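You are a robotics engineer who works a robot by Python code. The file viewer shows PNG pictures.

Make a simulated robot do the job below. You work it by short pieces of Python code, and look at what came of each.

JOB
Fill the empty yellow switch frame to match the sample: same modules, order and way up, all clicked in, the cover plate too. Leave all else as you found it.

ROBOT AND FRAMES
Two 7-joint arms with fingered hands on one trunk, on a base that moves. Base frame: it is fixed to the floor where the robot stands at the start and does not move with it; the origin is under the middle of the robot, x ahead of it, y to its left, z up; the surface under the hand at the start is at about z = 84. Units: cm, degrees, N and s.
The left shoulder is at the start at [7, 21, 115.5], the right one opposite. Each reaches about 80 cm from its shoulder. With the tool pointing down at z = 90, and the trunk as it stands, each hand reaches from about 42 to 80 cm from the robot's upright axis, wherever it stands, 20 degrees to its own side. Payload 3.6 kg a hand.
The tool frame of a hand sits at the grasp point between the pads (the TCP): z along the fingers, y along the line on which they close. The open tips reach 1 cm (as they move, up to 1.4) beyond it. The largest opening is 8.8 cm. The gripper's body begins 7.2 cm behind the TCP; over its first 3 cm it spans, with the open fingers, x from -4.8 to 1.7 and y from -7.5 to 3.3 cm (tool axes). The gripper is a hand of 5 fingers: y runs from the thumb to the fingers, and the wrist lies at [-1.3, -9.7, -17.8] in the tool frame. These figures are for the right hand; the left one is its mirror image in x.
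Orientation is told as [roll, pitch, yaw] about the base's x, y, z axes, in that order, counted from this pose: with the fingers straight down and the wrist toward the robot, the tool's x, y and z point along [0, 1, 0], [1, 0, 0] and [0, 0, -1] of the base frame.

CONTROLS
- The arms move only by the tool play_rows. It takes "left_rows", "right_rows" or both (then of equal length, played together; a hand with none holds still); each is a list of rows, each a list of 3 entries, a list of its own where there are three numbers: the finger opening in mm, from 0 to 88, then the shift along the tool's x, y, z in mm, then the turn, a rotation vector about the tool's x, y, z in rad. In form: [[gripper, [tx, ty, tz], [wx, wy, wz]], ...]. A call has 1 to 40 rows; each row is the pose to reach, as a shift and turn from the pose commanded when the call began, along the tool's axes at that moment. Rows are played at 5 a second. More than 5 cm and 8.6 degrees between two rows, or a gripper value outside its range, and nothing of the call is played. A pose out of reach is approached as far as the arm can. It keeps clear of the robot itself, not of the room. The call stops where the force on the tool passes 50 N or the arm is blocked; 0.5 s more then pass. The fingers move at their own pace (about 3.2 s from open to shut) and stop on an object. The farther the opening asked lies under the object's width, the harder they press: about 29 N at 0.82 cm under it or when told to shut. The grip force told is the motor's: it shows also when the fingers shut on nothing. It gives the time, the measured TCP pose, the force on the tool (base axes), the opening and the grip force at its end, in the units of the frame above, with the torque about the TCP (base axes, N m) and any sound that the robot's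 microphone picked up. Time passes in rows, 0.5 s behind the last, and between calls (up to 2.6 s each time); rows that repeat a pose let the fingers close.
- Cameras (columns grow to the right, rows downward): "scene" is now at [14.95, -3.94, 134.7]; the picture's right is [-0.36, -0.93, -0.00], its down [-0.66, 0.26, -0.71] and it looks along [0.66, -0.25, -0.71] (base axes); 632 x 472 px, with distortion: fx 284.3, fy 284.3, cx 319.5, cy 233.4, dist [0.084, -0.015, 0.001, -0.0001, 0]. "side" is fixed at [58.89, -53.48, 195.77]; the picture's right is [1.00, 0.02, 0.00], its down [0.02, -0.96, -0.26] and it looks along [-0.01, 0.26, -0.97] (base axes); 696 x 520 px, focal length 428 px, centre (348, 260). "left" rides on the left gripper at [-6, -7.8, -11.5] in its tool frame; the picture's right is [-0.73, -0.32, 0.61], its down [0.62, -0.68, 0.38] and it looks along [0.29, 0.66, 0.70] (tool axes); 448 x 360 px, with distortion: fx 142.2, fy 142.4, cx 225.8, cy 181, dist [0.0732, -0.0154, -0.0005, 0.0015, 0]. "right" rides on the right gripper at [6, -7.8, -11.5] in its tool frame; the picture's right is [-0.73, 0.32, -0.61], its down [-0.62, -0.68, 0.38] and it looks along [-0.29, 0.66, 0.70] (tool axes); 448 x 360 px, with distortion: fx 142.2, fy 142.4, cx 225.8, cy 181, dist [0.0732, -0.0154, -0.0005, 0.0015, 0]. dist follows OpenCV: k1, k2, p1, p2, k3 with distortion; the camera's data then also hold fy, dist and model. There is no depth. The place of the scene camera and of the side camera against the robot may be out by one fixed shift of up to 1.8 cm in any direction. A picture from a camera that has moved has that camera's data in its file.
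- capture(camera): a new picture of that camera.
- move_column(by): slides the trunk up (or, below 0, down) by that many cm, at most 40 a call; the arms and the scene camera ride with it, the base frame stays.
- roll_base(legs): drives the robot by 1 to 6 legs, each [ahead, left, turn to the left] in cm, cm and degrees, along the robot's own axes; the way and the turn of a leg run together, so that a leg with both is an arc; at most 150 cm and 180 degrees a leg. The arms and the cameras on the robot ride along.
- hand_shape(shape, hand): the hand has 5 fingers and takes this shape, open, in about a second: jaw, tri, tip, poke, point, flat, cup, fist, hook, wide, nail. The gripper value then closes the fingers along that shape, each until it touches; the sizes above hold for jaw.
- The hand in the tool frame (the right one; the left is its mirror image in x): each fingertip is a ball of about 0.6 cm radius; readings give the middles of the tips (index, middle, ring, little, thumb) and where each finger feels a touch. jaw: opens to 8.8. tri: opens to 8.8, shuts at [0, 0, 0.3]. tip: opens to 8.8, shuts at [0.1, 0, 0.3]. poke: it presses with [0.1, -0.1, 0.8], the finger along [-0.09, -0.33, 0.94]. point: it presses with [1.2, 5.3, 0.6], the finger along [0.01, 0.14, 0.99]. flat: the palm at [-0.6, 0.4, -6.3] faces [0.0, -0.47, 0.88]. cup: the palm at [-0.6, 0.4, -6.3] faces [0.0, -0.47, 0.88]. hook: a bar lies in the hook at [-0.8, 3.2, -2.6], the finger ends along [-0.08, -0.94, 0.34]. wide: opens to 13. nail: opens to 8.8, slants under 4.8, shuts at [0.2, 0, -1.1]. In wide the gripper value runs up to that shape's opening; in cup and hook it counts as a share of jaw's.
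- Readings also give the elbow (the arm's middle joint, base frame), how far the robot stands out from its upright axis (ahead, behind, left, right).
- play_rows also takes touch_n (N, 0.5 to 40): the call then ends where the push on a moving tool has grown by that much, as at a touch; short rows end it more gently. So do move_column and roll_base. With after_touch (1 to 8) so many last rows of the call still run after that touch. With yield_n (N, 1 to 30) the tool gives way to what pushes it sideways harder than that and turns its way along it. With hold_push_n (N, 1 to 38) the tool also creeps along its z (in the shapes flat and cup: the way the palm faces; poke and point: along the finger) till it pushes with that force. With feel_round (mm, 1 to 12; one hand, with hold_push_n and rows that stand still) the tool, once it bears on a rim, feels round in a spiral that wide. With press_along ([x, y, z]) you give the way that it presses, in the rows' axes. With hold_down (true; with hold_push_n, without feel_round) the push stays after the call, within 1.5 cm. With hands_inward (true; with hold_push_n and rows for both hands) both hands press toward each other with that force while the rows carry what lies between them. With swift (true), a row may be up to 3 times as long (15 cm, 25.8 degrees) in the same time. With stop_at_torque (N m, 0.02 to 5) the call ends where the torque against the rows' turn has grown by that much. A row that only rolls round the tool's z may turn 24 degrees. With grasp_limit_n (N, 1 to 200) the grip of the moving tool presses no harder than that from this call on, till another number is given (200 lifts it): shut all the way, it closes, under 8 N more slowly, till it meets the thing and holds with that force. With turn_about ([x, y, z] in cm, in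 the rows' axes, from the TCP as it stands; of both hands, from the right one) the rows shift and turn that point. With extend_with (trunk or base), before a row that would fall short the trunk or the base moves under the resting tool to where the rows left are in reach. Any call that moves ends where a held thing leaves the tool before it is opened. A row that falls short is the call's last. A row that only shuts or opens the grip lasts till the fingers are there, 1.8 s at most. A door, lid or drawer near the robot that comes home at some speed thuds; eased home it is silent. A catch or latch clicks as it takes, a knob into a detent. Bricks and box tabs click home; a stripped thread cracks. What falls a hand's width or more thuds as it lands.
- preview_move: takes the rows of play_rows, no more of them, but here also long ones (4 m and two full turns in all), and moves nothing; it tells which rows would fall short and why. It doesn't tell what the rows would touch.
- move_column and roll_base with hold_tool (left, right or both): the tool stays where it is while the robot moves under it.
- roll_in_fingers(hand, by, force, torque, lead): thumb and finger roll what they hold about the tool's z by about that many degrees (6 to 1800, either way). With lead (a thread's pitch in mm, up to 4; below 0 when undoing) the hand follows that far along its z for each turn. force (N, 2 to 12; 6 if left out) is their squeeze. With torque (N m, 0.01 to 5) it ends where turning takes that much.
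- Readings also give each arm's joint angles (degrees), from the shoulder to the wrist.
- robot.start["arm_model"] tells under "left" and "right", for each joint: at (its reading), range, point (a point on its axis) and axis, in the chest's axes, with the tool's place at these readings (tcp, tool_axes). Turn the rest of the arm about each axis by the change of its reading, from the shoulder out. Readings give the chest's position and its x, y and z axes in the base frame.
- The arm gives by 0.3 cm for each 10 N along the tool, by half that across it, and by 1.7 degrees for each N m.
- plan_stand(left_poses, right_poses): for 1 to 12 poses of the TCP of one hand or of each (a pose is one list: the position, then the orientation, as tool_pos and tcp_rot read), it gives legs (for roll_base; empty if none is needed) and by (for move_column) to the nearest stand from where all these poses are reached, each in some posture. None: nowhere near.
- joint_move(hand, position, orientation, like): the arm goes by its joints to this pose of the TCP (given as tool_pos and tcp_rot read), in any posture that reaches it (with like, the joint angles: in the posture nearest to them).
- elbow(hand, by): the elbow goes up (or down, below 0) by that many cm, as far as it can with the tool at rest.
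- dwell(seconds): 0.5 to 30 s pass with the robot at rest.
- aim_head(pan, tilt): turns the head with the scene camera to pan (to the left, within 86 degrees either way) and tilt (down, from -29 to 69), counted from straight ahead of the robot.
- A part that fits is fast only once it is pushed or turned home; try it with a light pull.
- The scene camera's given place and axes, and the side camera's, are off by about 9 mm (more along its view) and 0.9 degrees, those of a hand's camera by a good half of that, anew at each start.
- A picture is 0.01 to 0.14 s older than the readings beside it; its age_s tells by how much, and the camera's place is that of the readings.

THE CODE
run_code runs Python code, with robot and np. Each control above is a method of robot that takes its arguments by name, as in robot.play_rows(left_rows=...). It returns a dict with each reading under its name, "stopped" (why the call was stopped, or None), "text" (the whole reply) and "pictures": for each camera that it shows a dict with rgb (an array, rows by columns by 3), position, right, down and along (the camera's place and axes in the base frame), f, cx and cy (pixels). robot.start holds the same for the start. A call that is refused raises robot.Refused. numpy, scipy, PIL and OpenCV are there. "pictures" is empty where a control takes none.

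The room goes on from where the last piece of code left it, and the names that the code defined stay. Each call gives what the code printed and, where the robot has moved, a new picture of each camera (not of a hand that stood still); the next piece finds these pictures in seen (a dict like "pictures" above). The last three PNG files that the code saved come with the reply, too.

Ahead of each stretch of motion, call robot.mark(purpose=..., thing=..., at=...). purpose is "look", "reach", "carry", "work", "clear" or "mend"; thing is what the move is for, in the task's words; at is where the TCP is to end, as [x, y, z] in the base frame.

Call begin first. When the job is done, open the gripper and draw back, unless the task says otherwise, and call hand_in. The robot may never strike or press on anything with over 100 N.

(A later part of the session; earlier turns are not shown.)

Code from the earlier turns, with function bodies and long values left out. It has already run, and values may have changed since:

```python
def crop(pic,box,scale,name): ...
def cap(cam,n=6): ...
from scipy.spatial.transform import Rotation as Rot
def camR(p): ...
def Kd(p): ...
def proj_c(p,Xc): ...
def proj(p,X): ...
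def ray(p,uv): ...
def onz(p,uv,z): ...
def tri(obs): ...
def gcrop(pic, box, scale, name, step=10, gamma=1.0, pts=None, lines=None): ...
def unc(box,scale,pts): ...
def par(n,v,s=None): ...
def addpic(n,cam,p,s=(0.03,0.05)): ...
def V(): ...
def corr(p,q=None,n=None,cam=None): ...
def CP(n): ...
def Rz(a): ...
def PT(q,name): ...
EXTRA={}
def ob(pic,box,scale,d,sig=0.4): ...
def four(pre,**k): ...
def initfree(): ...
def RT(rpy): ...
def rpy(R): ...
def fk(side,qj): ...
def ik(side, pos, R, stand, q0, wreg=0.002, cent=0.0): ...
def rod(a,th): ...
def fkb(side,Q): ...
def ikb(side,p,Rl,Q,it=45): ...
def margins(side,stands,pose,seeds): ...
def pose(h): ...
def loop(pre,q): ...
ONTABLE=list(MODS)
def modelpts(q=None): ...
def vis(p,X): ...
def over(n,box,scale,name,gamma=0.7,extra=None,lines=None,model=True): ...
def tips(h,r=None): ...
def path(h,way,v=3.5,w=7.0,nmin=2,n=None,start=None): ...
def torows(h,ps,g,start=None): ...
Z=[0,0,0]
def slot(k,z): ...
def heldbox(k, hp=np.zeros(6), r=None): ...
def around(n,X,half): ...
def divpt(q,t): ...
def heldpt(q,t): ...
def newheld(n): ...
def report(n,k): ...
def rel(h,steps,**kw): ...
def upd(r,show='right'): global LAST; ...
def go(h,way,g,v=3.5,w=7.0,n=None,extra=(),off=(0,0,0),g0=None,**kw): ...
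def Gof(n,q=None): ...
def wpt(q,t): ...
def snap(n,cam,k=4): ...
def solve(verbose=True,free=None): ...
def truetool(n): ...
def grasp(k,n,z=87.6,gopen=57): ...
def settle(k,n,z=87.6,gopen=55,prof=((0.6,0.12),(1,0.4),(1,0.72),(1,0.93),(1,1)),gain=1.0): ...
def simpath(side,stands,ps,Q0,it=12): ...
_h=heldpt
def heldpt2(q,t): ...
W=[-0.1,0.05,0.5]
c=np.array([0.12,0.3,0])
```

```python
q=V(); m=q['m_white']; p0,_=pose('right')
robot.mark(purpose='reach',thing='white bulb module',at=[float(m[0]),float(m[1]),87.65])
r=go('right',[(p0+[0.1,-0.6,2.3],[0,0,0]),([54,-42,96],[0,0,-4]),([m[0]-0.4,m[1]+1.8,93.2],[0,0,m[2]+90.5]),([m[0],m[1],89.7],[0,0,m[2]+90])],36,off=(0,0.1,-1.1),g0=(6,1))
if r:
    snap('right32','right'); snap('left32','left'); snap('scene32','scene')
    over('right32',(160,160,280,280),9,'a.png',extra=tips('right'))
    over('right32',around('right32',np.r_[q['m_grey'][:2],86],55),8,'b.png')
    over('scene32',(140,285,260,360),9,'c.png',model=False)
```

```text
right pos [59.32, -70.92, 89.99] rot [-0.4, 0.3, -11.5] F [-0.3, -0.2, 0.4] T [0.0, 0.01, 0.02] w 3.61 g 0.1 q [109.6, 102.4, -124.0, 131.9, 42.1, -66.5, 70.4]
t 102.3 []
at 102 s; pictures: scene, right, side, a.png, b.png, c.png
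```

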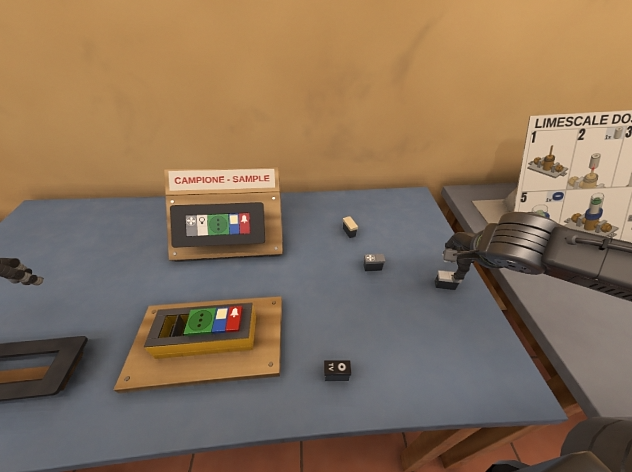

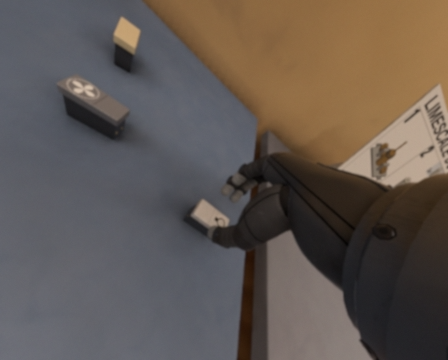

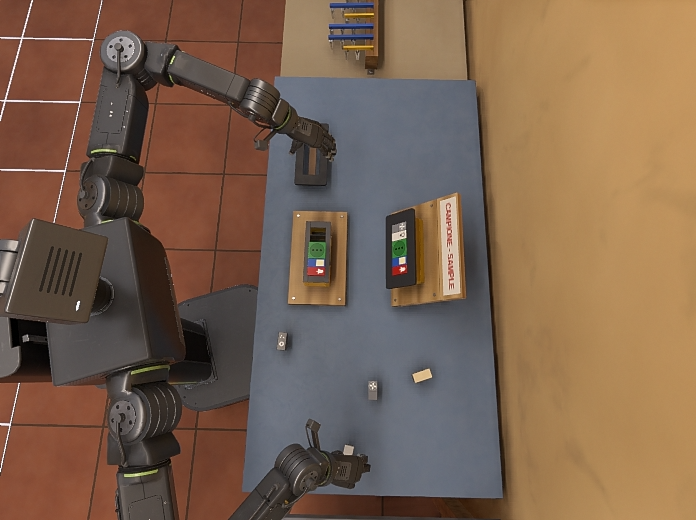

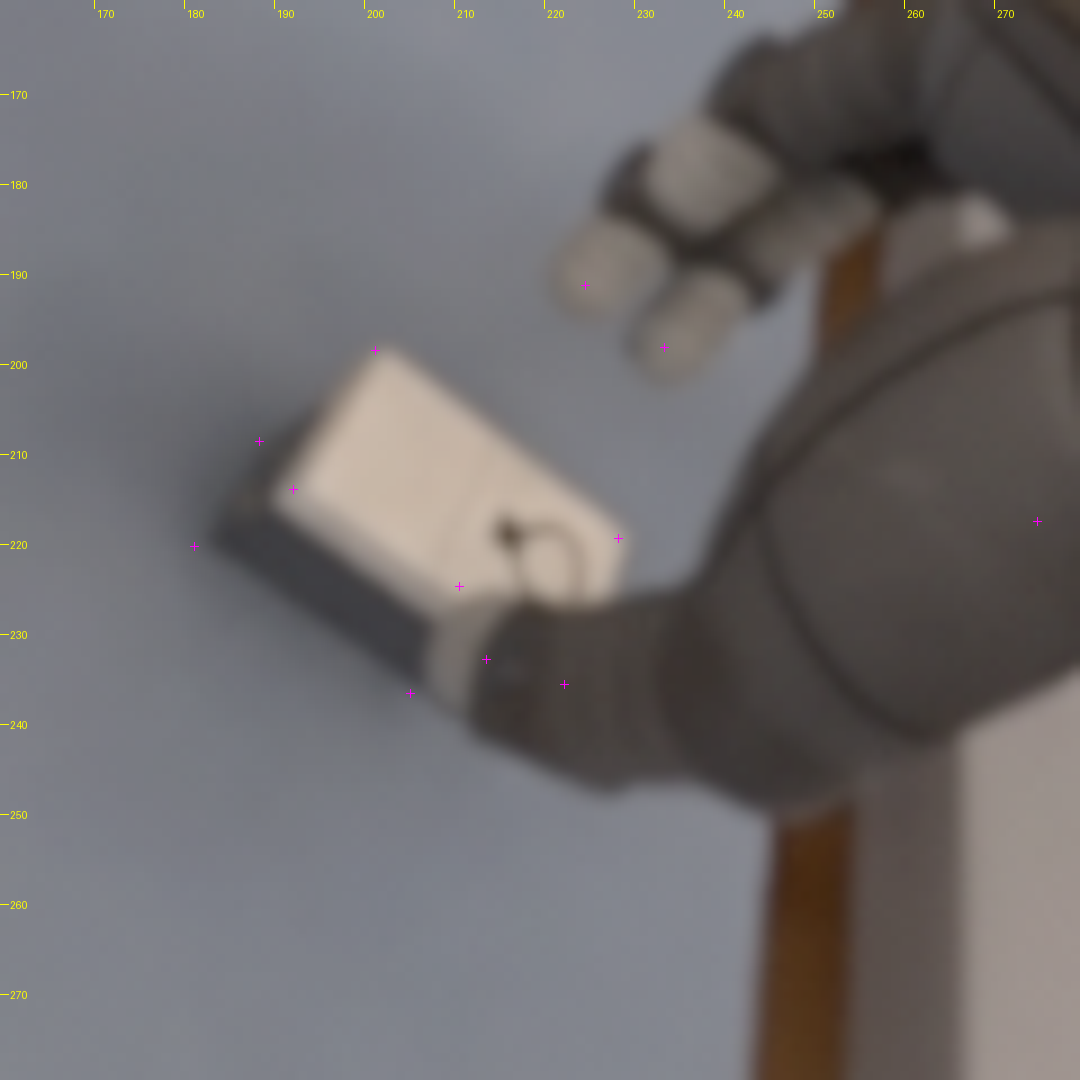

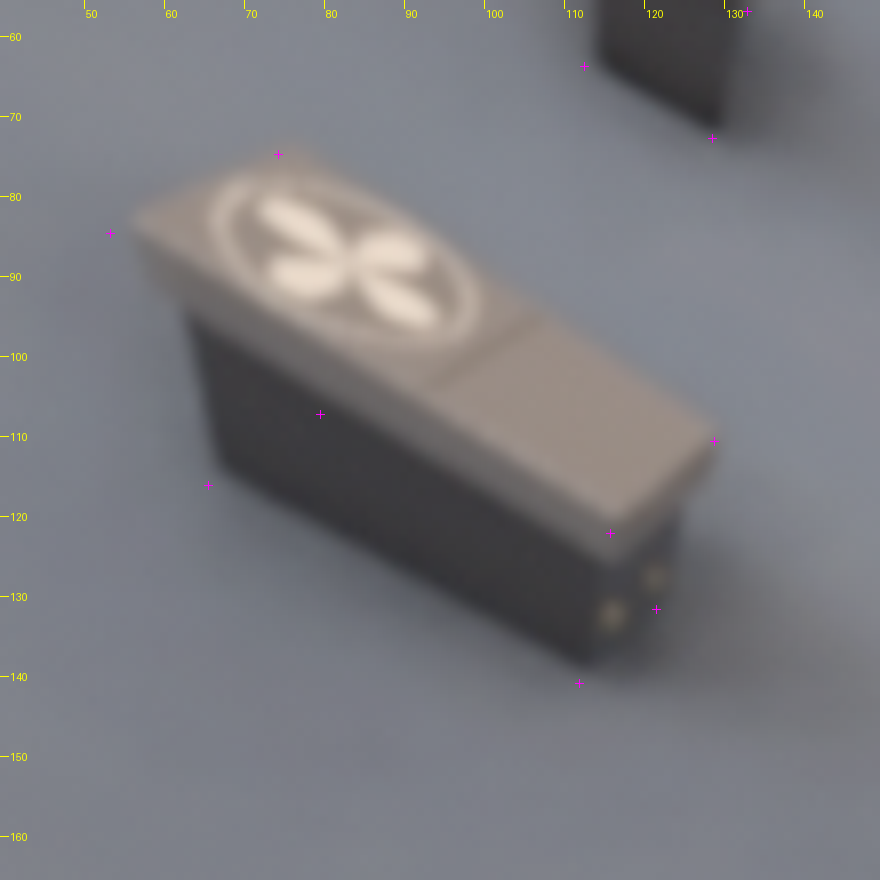

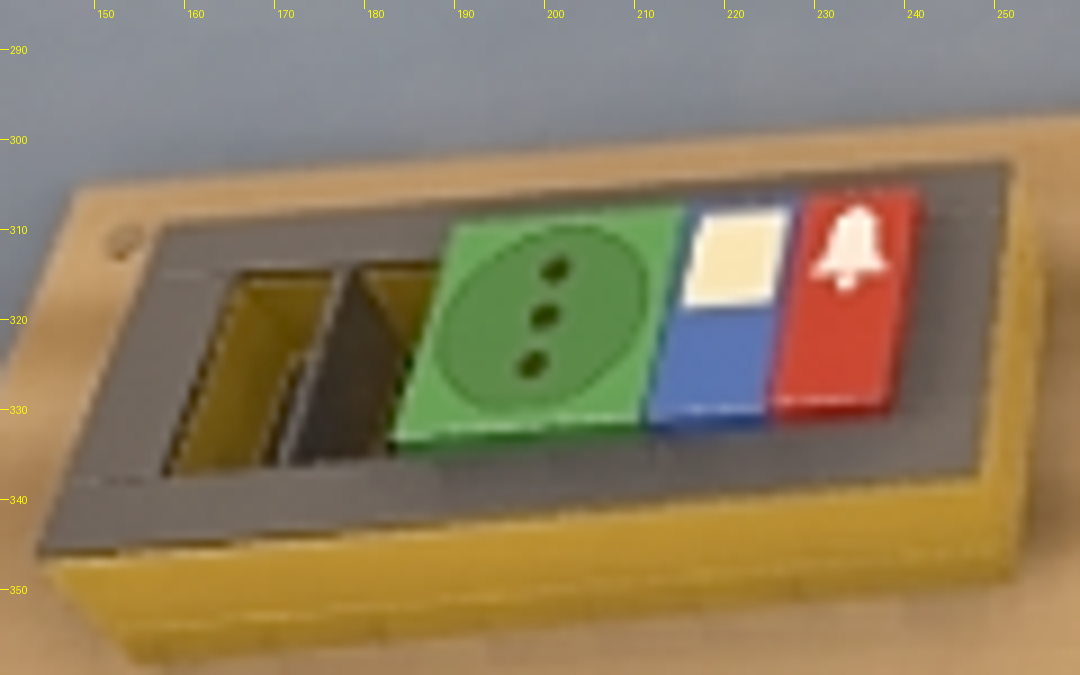

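```python
b=around('right32',np.r_[q['m_grey'][:2],86],55)
ob('right32',(160,160),9,{**four('top:white',NL=(384,340),FL=(634,528),NR=(301,481)),'bot:white:NR':(208,541)},0.6)
ob('right32',b,8,{**four('top:grey',FL=(124,217),FR=(293,139),NR=(722,432),NL=(616,521)),**four('bot:grey',FL=(218,470),NL=(587,672)),**four('bot:beige',NL=(594,58),NR=(720,133))},0.7)
solve(False); p,R=truetool('right32'); m=V()['m_white']; print(p,rpy(R),m)
d=np.array([m[0],m[1],87.68])-p; w=Rot.from_matrix(RT([0,0,m[2]+90])@R.T).as_rotvec(degrees=True)*[0.5,0.5,1]; print(d,w)
r=rel('right',[(35,d*[a,a,b],w*a) for a,b in [(0.6,0.15),(1,0.45),(1,0.75),(1,0.95),(1,1),(1,1)]]+[(0,d,w)],grasp_limit_n=14); print(r['right_fingertips'])
snap('right33','right'); snap('scene33','scene')
over('right33',(175,170,265,260),11,'a.png')
over('scene33',(415,245,485,305),12,'b.png')
```

```text
[ 59.24041392 -70.89734686  89.82614064] [ -0.34361214   0.32327414 -11.40824634] [  59.171125    -70.92008925 -101.73246048]
[-0.06928892 -0.02274239 -2.14614064] [ 0.13589495 -0.19281148 -0.32518167]
right pos [59.08, -70.89, 87.98] rot [-0.4, -0.1, -12.0] F [-0.2, -0.1, 1.7] T [0.02, 0.0, 0.0] w 1.52 g 14.0 q [103.6, 100.7, -123.5, 131.1, 37.4, -63.2, 75.6]
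t 105.5 ['left_mean force: [-0.13, 0.04, 0.03]', 'right_mean force: [-0.06, 0.17, 0.01]', 'right_touch: [[0.71, 1.02, 0.34], [-0.72, 0.99, 0.28], -, -, [0.01, -1.2, 0.35]]']
[[0.85, 1.41, 0.28], [-0.68, 1.33, 0.32], [-2.09, -0.59, -5.02], [-2.96, -0.69, -5.5], [0.12, -1.52, 0.19]]
at 105 s; pictures: scene, right, side, a.png, b.png
```

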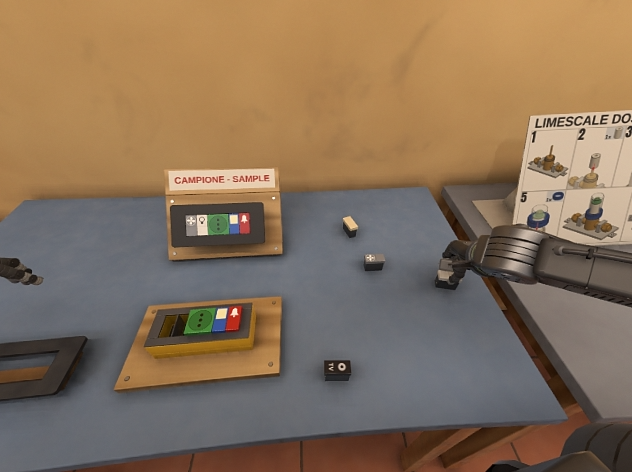

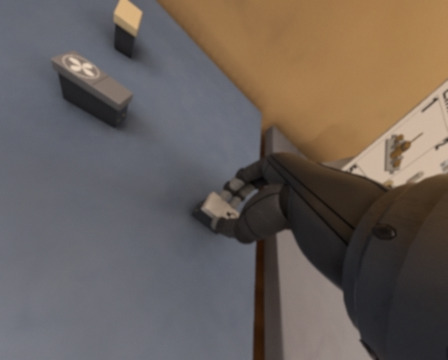

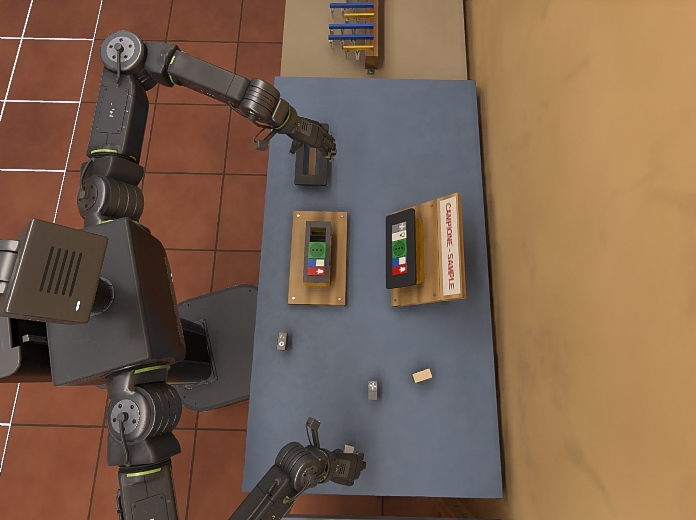

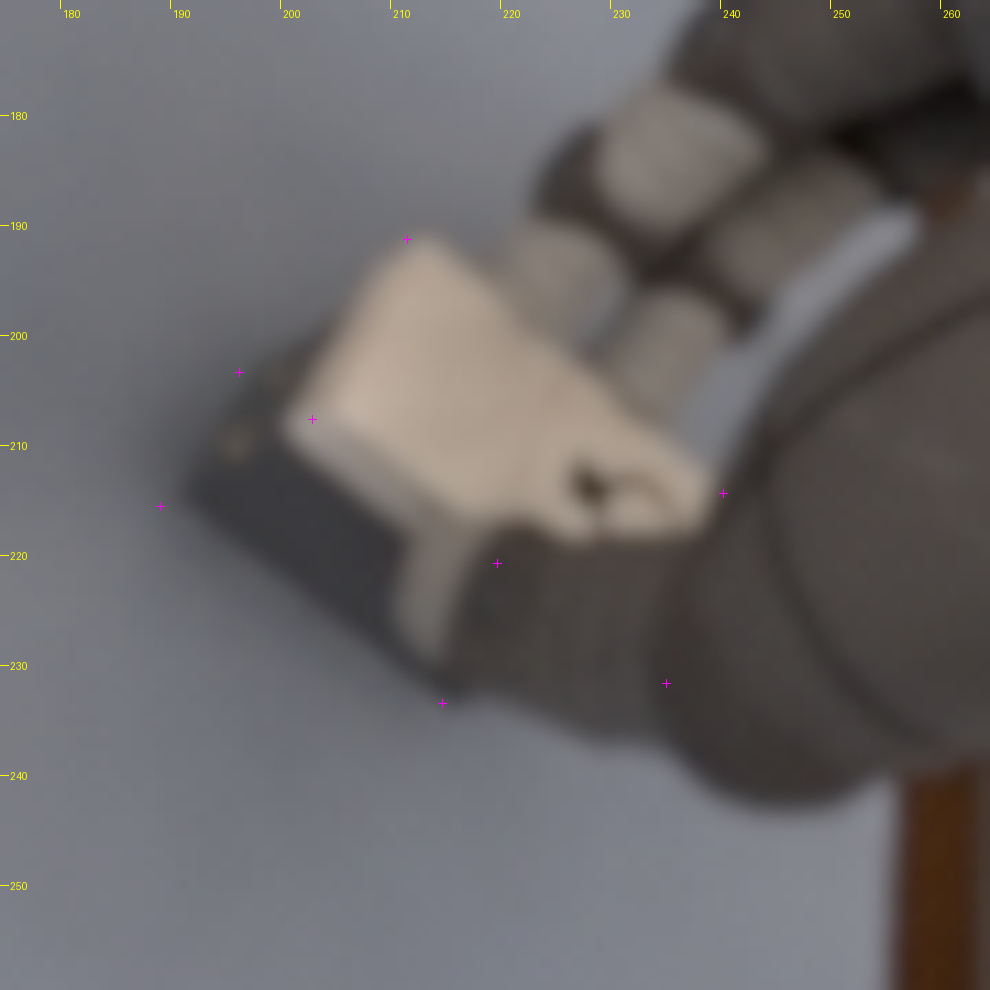

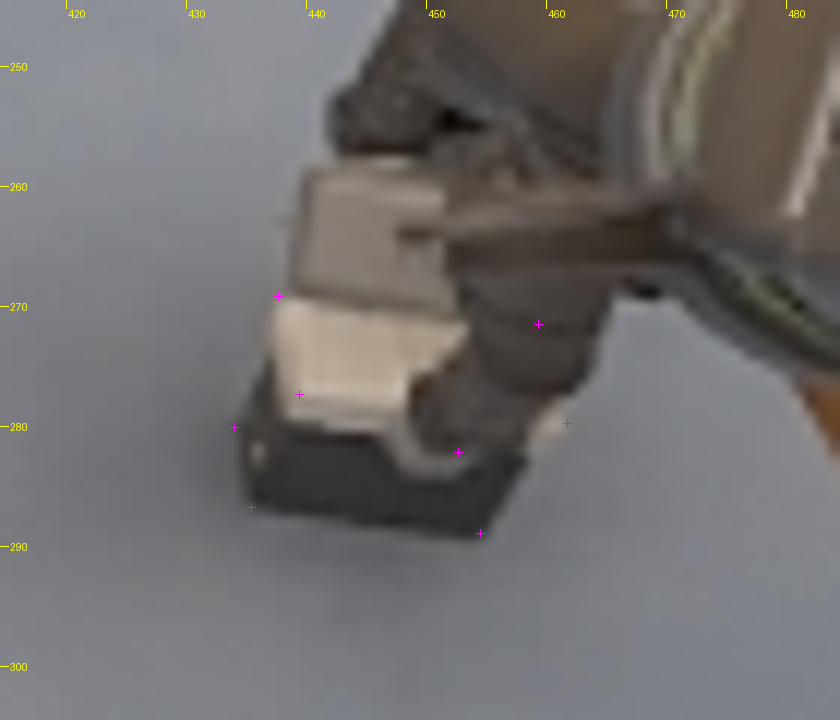

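```python
fy=V()['frame'][2]; p0,R=pose('right'); tg=slot('white',95.0)+[0,0.05,0]; y0=rpy(R)[2]
robot.mark(purpose='carry',thing='white bulb module',at=slot('white',92.6).tolist())
r=go('right',[(p0+[-0.2,0.6,4.8],[0,0,y0+1]),([55,-54,96.8],[0,0,y0+35]),(tg+[0.3,-3.5,2.0],[0,0,fy+87]),(tg+[0,-0.1,1.0],[0,0,fy+90]),(tg,[0,0,fy+90])],0)
if r:
    ONTABLE.remove('white')
    snap('right34','right'); snap('scene34','scene'); snap('left34','left')
    E=np.vstack(heldbox('white',np.array([0,0,-0.15,0,0,-90.])))
    over('right34',(120,150,260,310),7,'a.png',extra=E,gamma=0.6)
    over('left34',(305,45,425,175),9,'c.png',extra=E,gamma=0.6)
    over('scene34',(135,280,255,355),10,'b.png',extra=E,gamma=0.6)
```

```text
right pos [50.67, -18.78, 95.08] rot [0.0, 0.1, 89.9] F [0.5, 0.3, -0.1] T [0.01, 0.02, -0.03] w 1.52 g 13.6 q [99.3, 17.5, -105.5, 100.6, 88.1, -39.5, 13.5]
t 111.0 ['right_touch: [[0.78, 1.01, 0.39], [-0.7, 0.97, 0.31], -, -, [0.09, -1.13, 0.32]]']
at 111 s; pictures: scene, right, side, a.png, c.png, b.png
```

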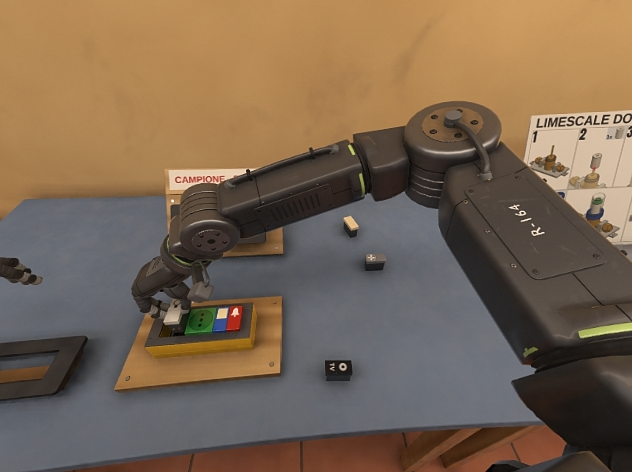

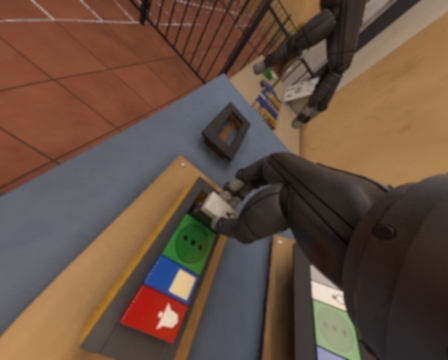

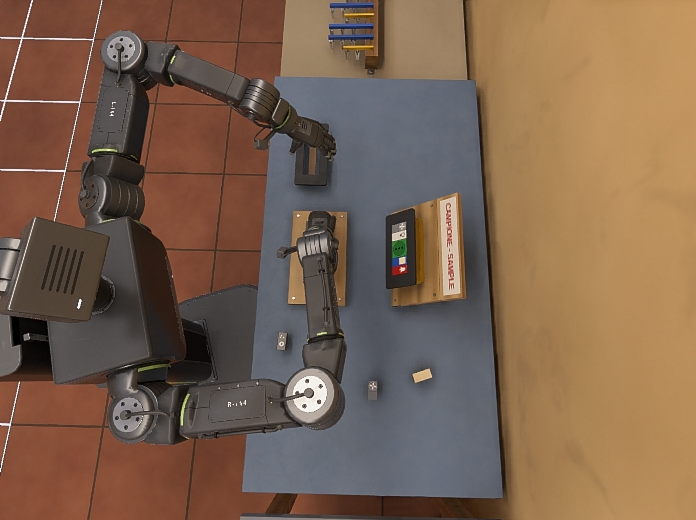

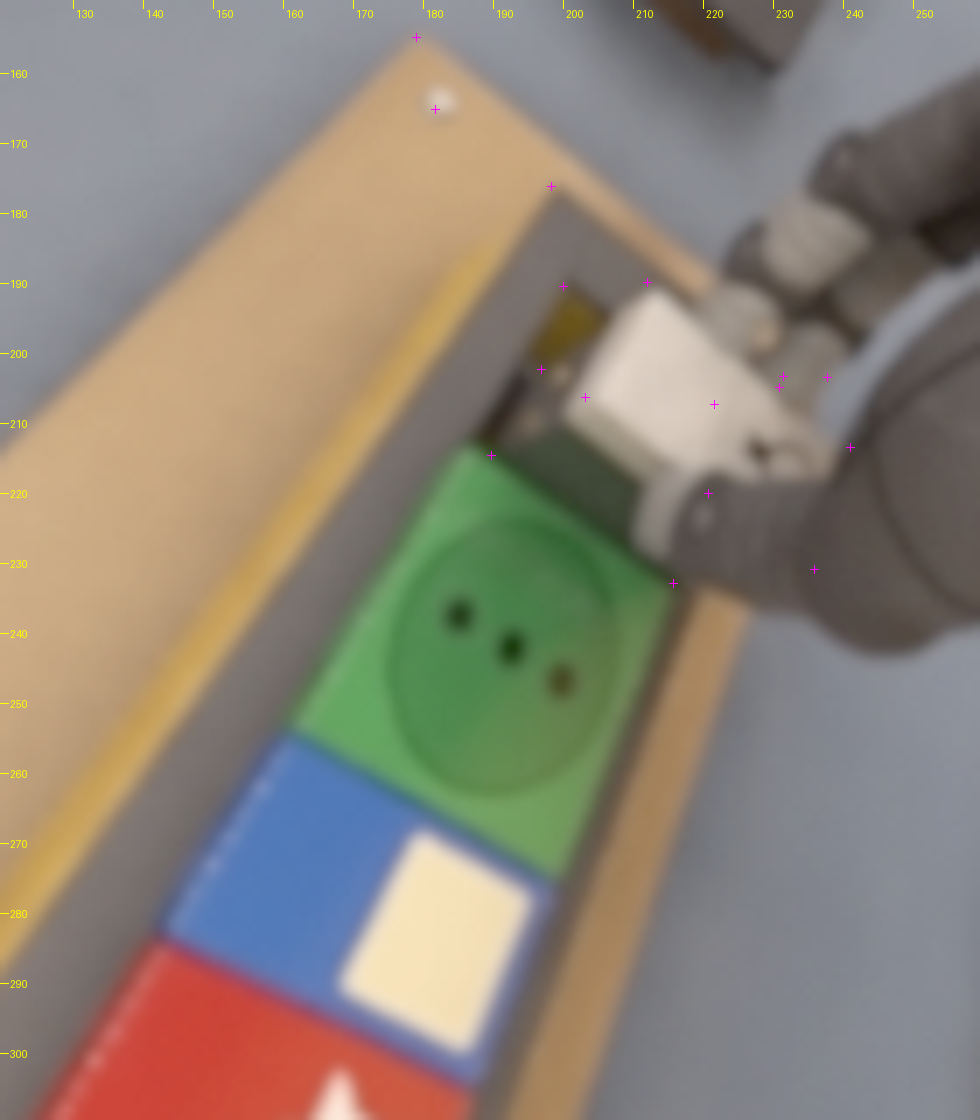

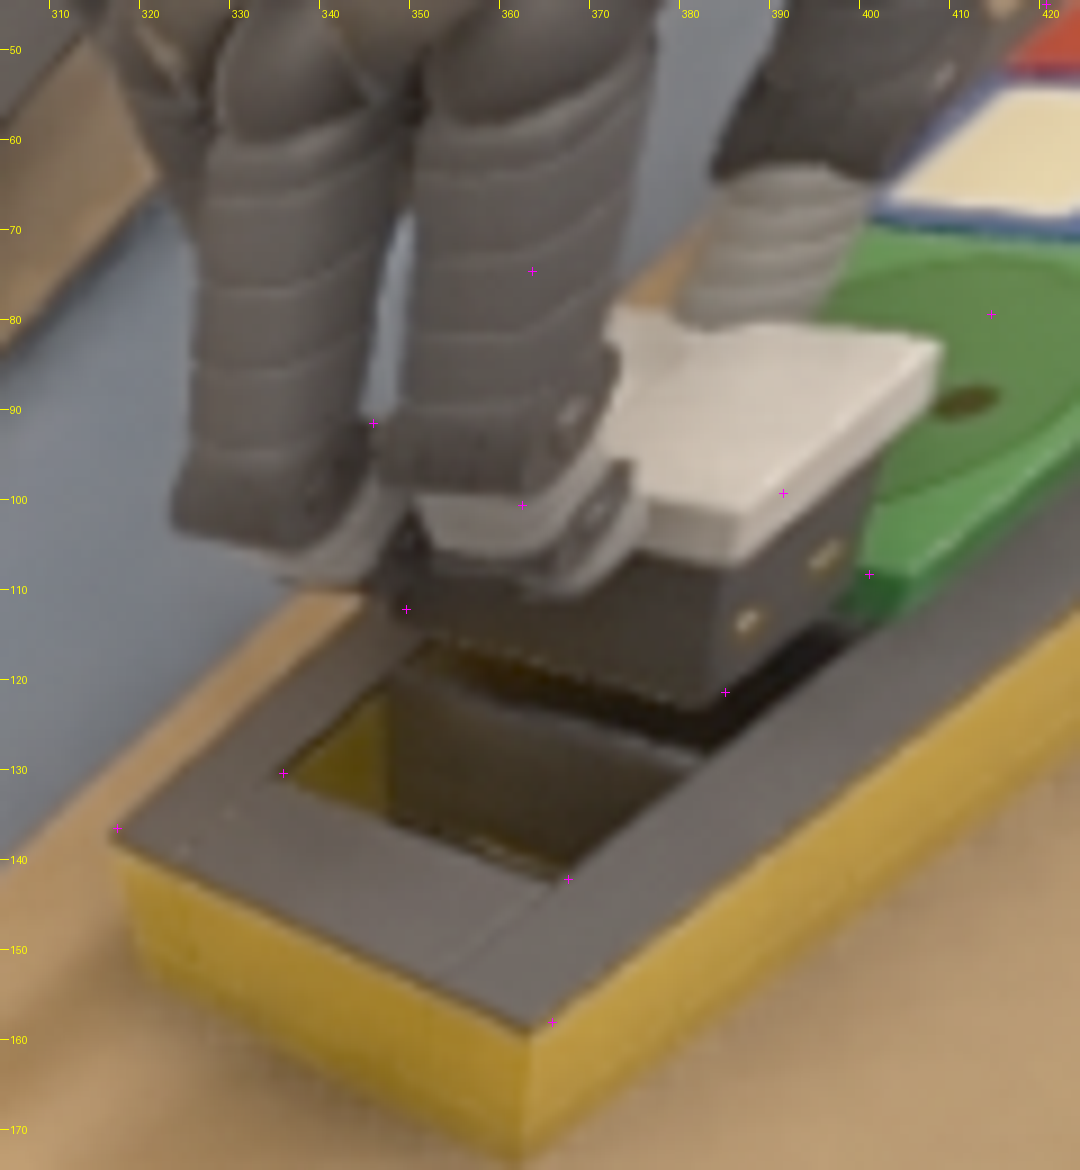

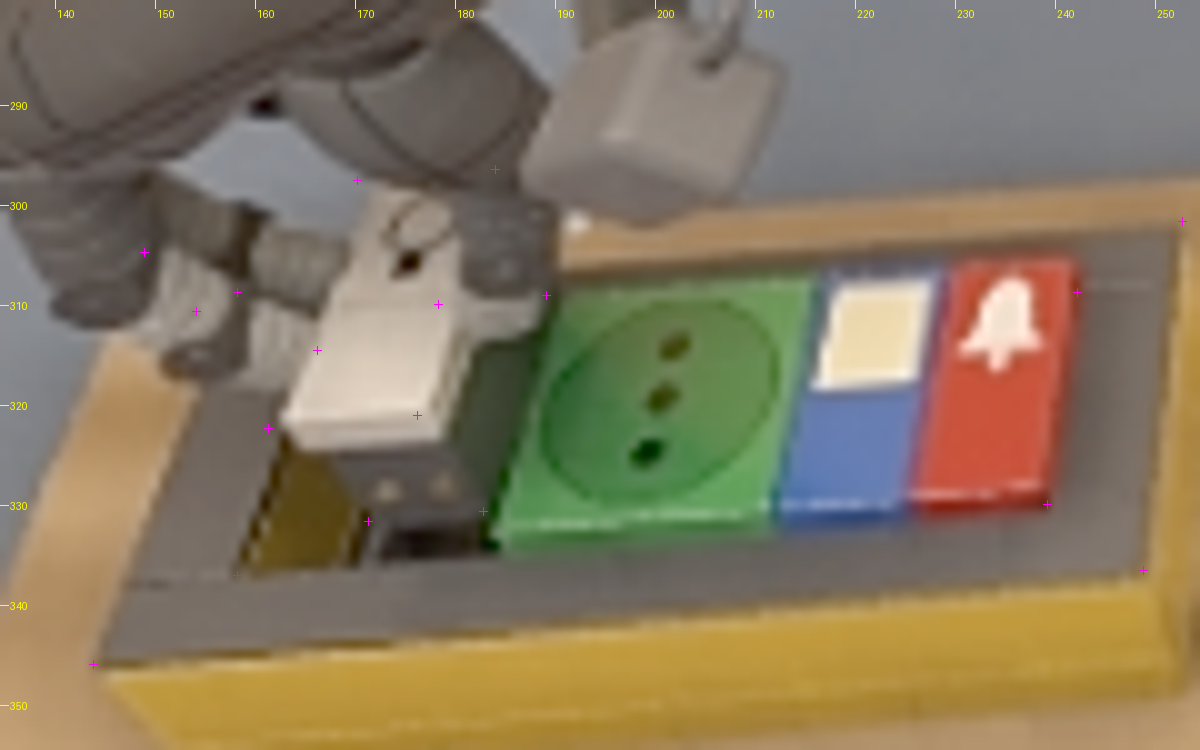

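```python
p,R=pose('right'); par('h_white',np.r_[p+R@[0,0,3.8],0,0,-0.1],[0.25,0.25,0.2,2,2,2])
par('h_greenin',np.r_[slot('green',87.7),0,0,-0.2],[0.2,0.2,0.5,1,1,2])
ob('right34',(120,150),7,{'board:NL':(420,27),'screw:NL':(441,101),'fout:NL':(557,180),'fin:NL':(570,280),'h:white:top:NL':(657,280),'h:white:top:NR':(590,395),'h:white:mid:NR':(560,413),'h:white:bot:NR':(495,444),'h:greenin:top:C':(512,648),'h:greenin:top:NL':(474,440),'h:greenin:top:NR':(298,728),'h:greenin:top:FR':(558,883),'h:redin:top:NL':(165,937),'h:redin:top:FL':(477,1092)},0.6)
ob('left34',(305,45),9,{**four('fout',FL=(107,836),NL=(533,1030)),**four('fin',FL=(274,780),NL=(556,886)),'div:1:F':(393,675),'div:1:N':(705,762),'h:white:top:NL':(744,514),'h:white:mid:NL':(732,568),'h:white:top:NR':(949,341),'h:white:mid:NR':(932,402),'h:white:bot:NL':(694,714),'h:greenin:top:NL':(908,573)},0.4)
ob('scene34',(135,280),10,{**four('fout',FR=(1181,225),NR=(1143,573),NL=(92,667)),'fin:NL':(234,576),'div:1:N':(367,567),'h:white:top:NL':(280,420),'h:white:top:NR':(430,410),'h:white:mid:NL':(299,448),'h:white:mid:NR':(442,440),'h:white:bot:NL':(368,530),'h:white:bot:NR':(485,521),'h:greenin:top:C':(661,398),'h:redin:top:FR':(1078,256),'h:redin:top:NR':(1046,487)},0.5)
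solve(False); report('white','white'); report('greenin','green'); report('redin','red')
```

```text
bottom - slot [0.26 0.02 0.61] top - slot [ 0.36 -0.06  4.24] rot [ 1.32  1.6  -0.73] top-tcp [ 0.15 -0.06 -0.4 ]
bottom - slot [ 0.04 -0.01 -2.68] top - slot [ 0.06 -0.01  0.95] rot [ 0.04  0.31 -0.45] top-tcp [-0.17 -3.33 -3.69]
bottom - slot [ 0.02  0.   -2.69] top - slot [0.05 0.   0.94] rot [ 0.04  0.4  -0.04] top-tcp [-0.21 -8.85 -3.7 ]
at 111 s; pictures: none, as the robot has not moved
```

```python
W=[-1.0,-1.3,0.6]; c=np.array([-0.33,0.05,0])
r=rel('right',[(0,c*0.7+[0,0,-0.05],W),(0,c+[0,0,-0.15],W)]+[(0,c+[0,0,-z],W) for z in [0.35,0.55,0.8,1.1,1.45,1.8,2.1,2.35,2.5]],touch_n=5)
snap('left35','left'); snap('scene35','scene')
over('left35',(305,45,425,175),8,'c.png',model=False,gamma=0.6)
over('scene35',(135,280,255,355),8,'b.png',model=False,gamma=0.6)
```

```text
right pos [50.31, -18.68, 93.22] rot [-1.2, 1.1, 90.3] F [0.3, 1.0, -3.3] T [0.05, 0.02, 0.0] w 1.65 g 13.3 q [98.2, 16.3, -106.9, 100.8, 84.2, -39.2, 15.7]
t 113.5 ['right_touch: [[0.67, 0.83, 0.31], [-0.59, 0.86, 0.33], -, -, [-0.05, -1.27, 0.18]]', "stopped in row 10 (right hand): the force on the tool changed by as much as was asked; the commanded pose now lies on the row's line, as far along as the tool got"]
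at 114 s; pictures: scene, right, side, c.png, b.png
```

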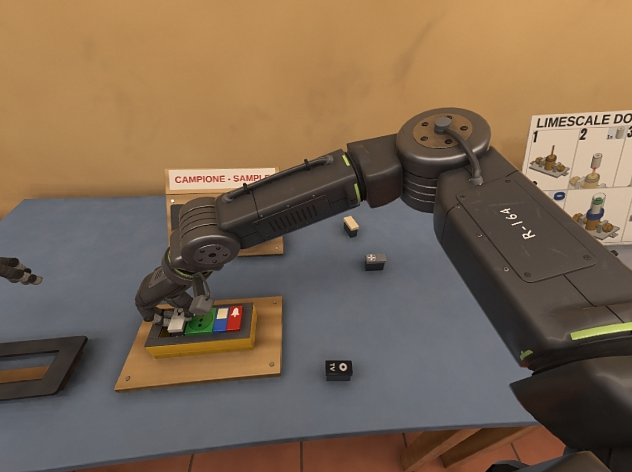

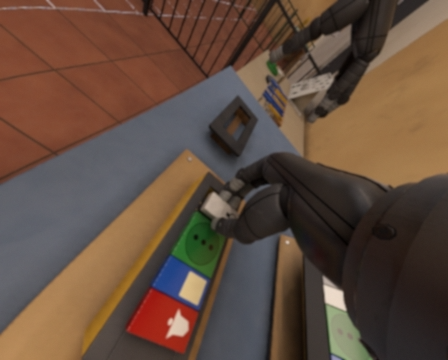

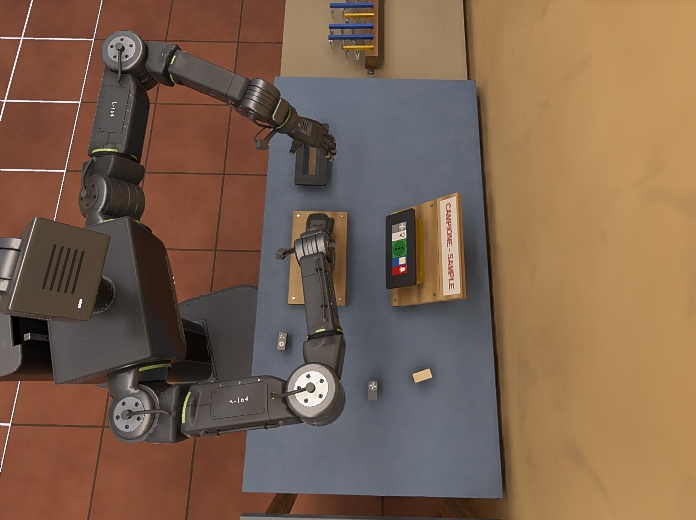

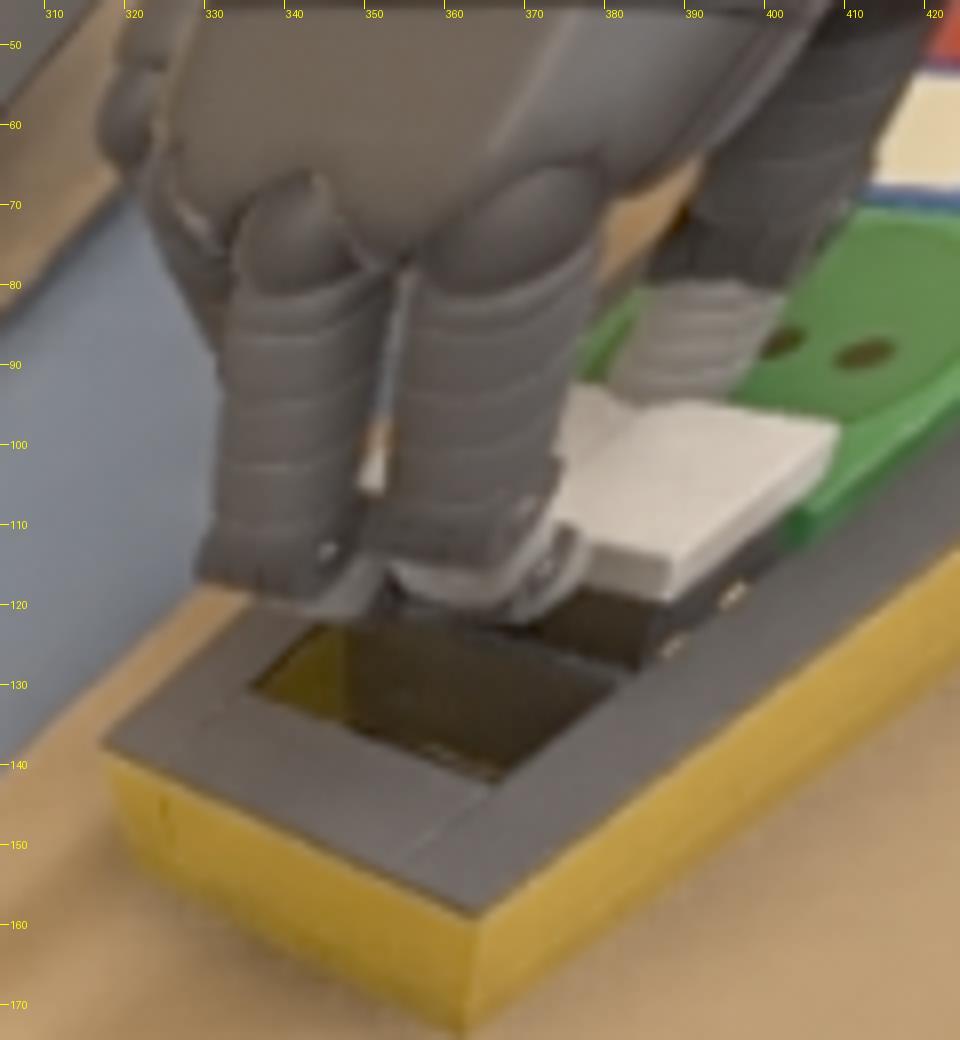

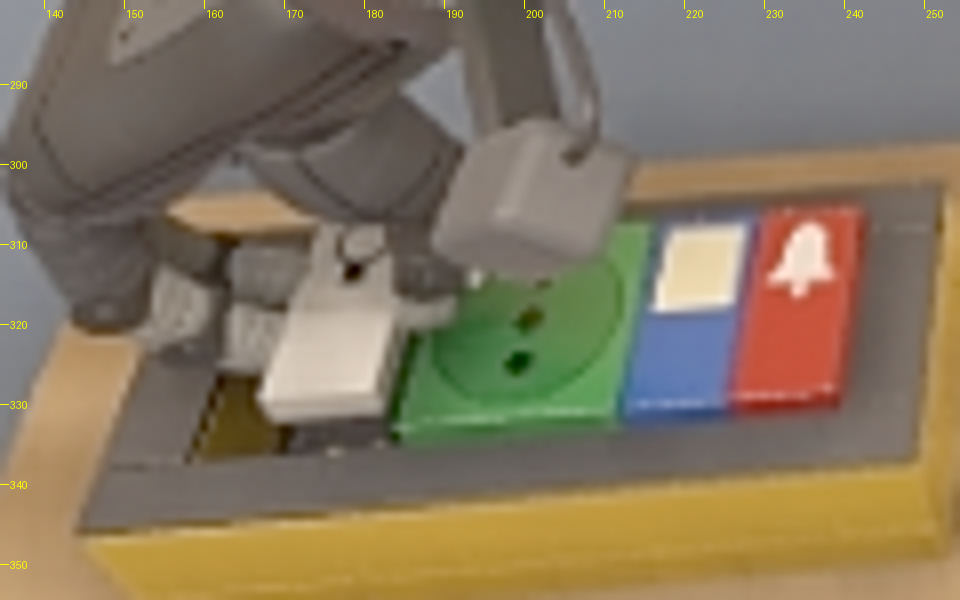

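```python
robot.mark(purpose='work',thing='white bulb module',at=slot('white',92.5).tolist())
W=np.array([1.0,1.1,0]); c=np.array([0.05,0.03,0])
r=rel('right',[(0,c+[0,0,-0.3],W*0.3),(0,c+[0,0,-0.55],W*0.5),(0,c+[0,0,-0.6],W*0.5),(29,c+[0,0,-0.5],W*0.5),(29,c+[0,0,0.3],W),(29,c+[0.03,0,0.95],W),(25,c+[0.03,0,1.0],W),(0,c+[0.03,0,1.0],W)],grasp_limit_n=12)
print(r['right_fingertips'])
snap('left36','left'); snap('scene36','scene')
over('left36',(305,45,425,175),8,'c.png',model=False,gamma=0.6)
over('scene36',(135,280,255,355),8,'b.png',model=False,gamma=0.6)
```

```text
right pos [50.3, -18.63, 94.31] rot [-0.2, 0.0, 90.4] F [0.6, 0.6, 0.5] T [-0.01, 0.0, 0.03] w 0.01 g 3.4 q [98.1, 17.1, -105.3, 100.6, 86.4, -39.6, 14.0]
t 117.3 []
[[0.68, 0.19, 0.37], [-0.83, 0.08, 0.28], [-2.13, -0.56, -4.93], [-2.99, -0.66, -5.39], [0.05, -0.25, 0.21]]
at 117 s; pictures: scene, right, side, c.png, b.png
```

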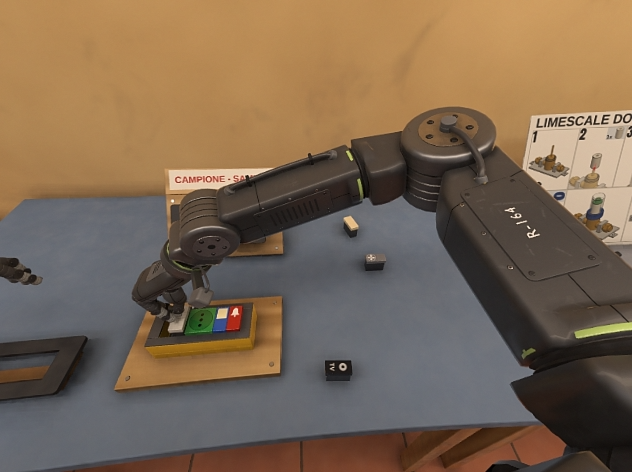

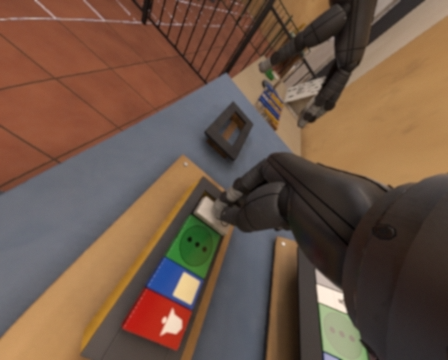

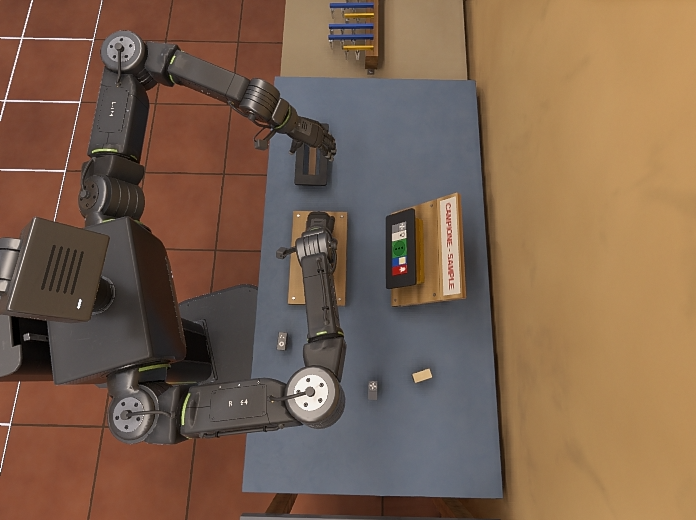

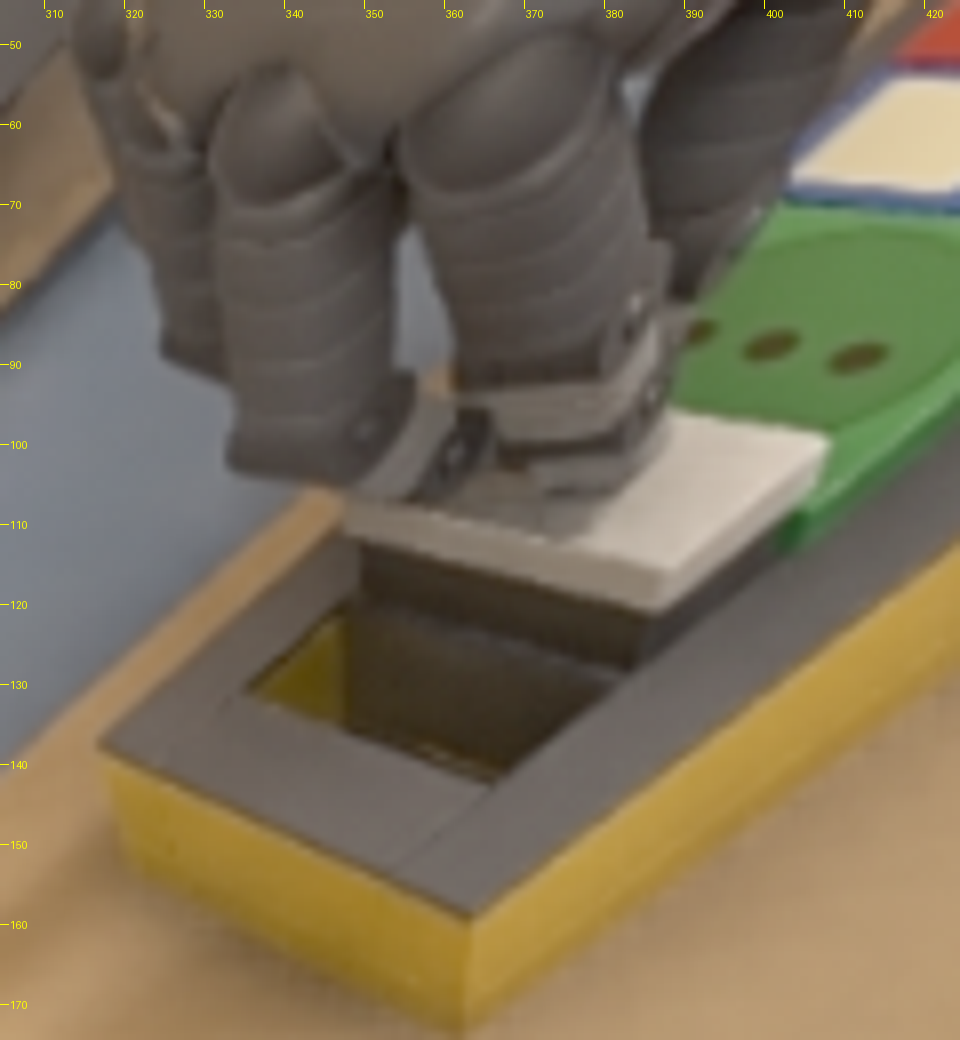

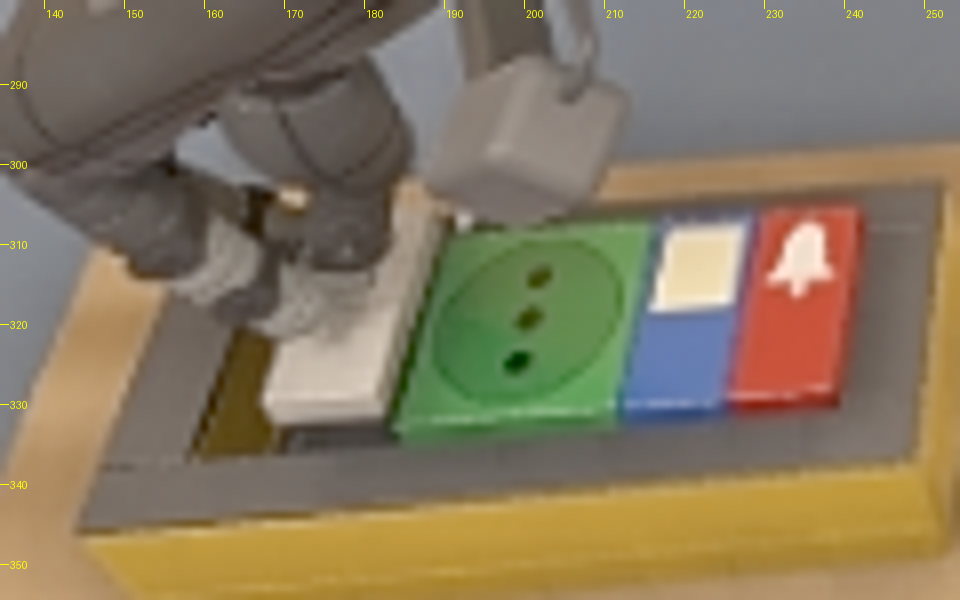

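```python
r=rel('right',[(0,[0.1,-0.15,-z],Z) for z in [0.2,0.5,0.8,1.1,1.4,1.7,2.0,2.25,2.45,2.65]],touch_n=30)
snap('left37','left'); snap('scene37','scene')
over('left37',(305,45,425,175),8,'c.png',model=False,gamma=0.6)
over('scene37',(135,280,255,355),8,'b.png',model=False,gamma=0.6)
```

```text
right pos [50.4, -19.05, 92.52] rot [-0.3, -0.1, 90.4] F [-1.2, -4.2, 19.2] T [-0.21, 0.02, -0.01] w 0.01 g 12.2 q [95.9, 17.2, -106.3, 100.0, 84.1, -38.3, 14.0]
t 119.9 ['right_touch: [-, -, -, -, [0.01, -0.39, 0.58]]', 'heard: snap']
at 120 s; pictures: scene, right, side, c.png, b.png
```

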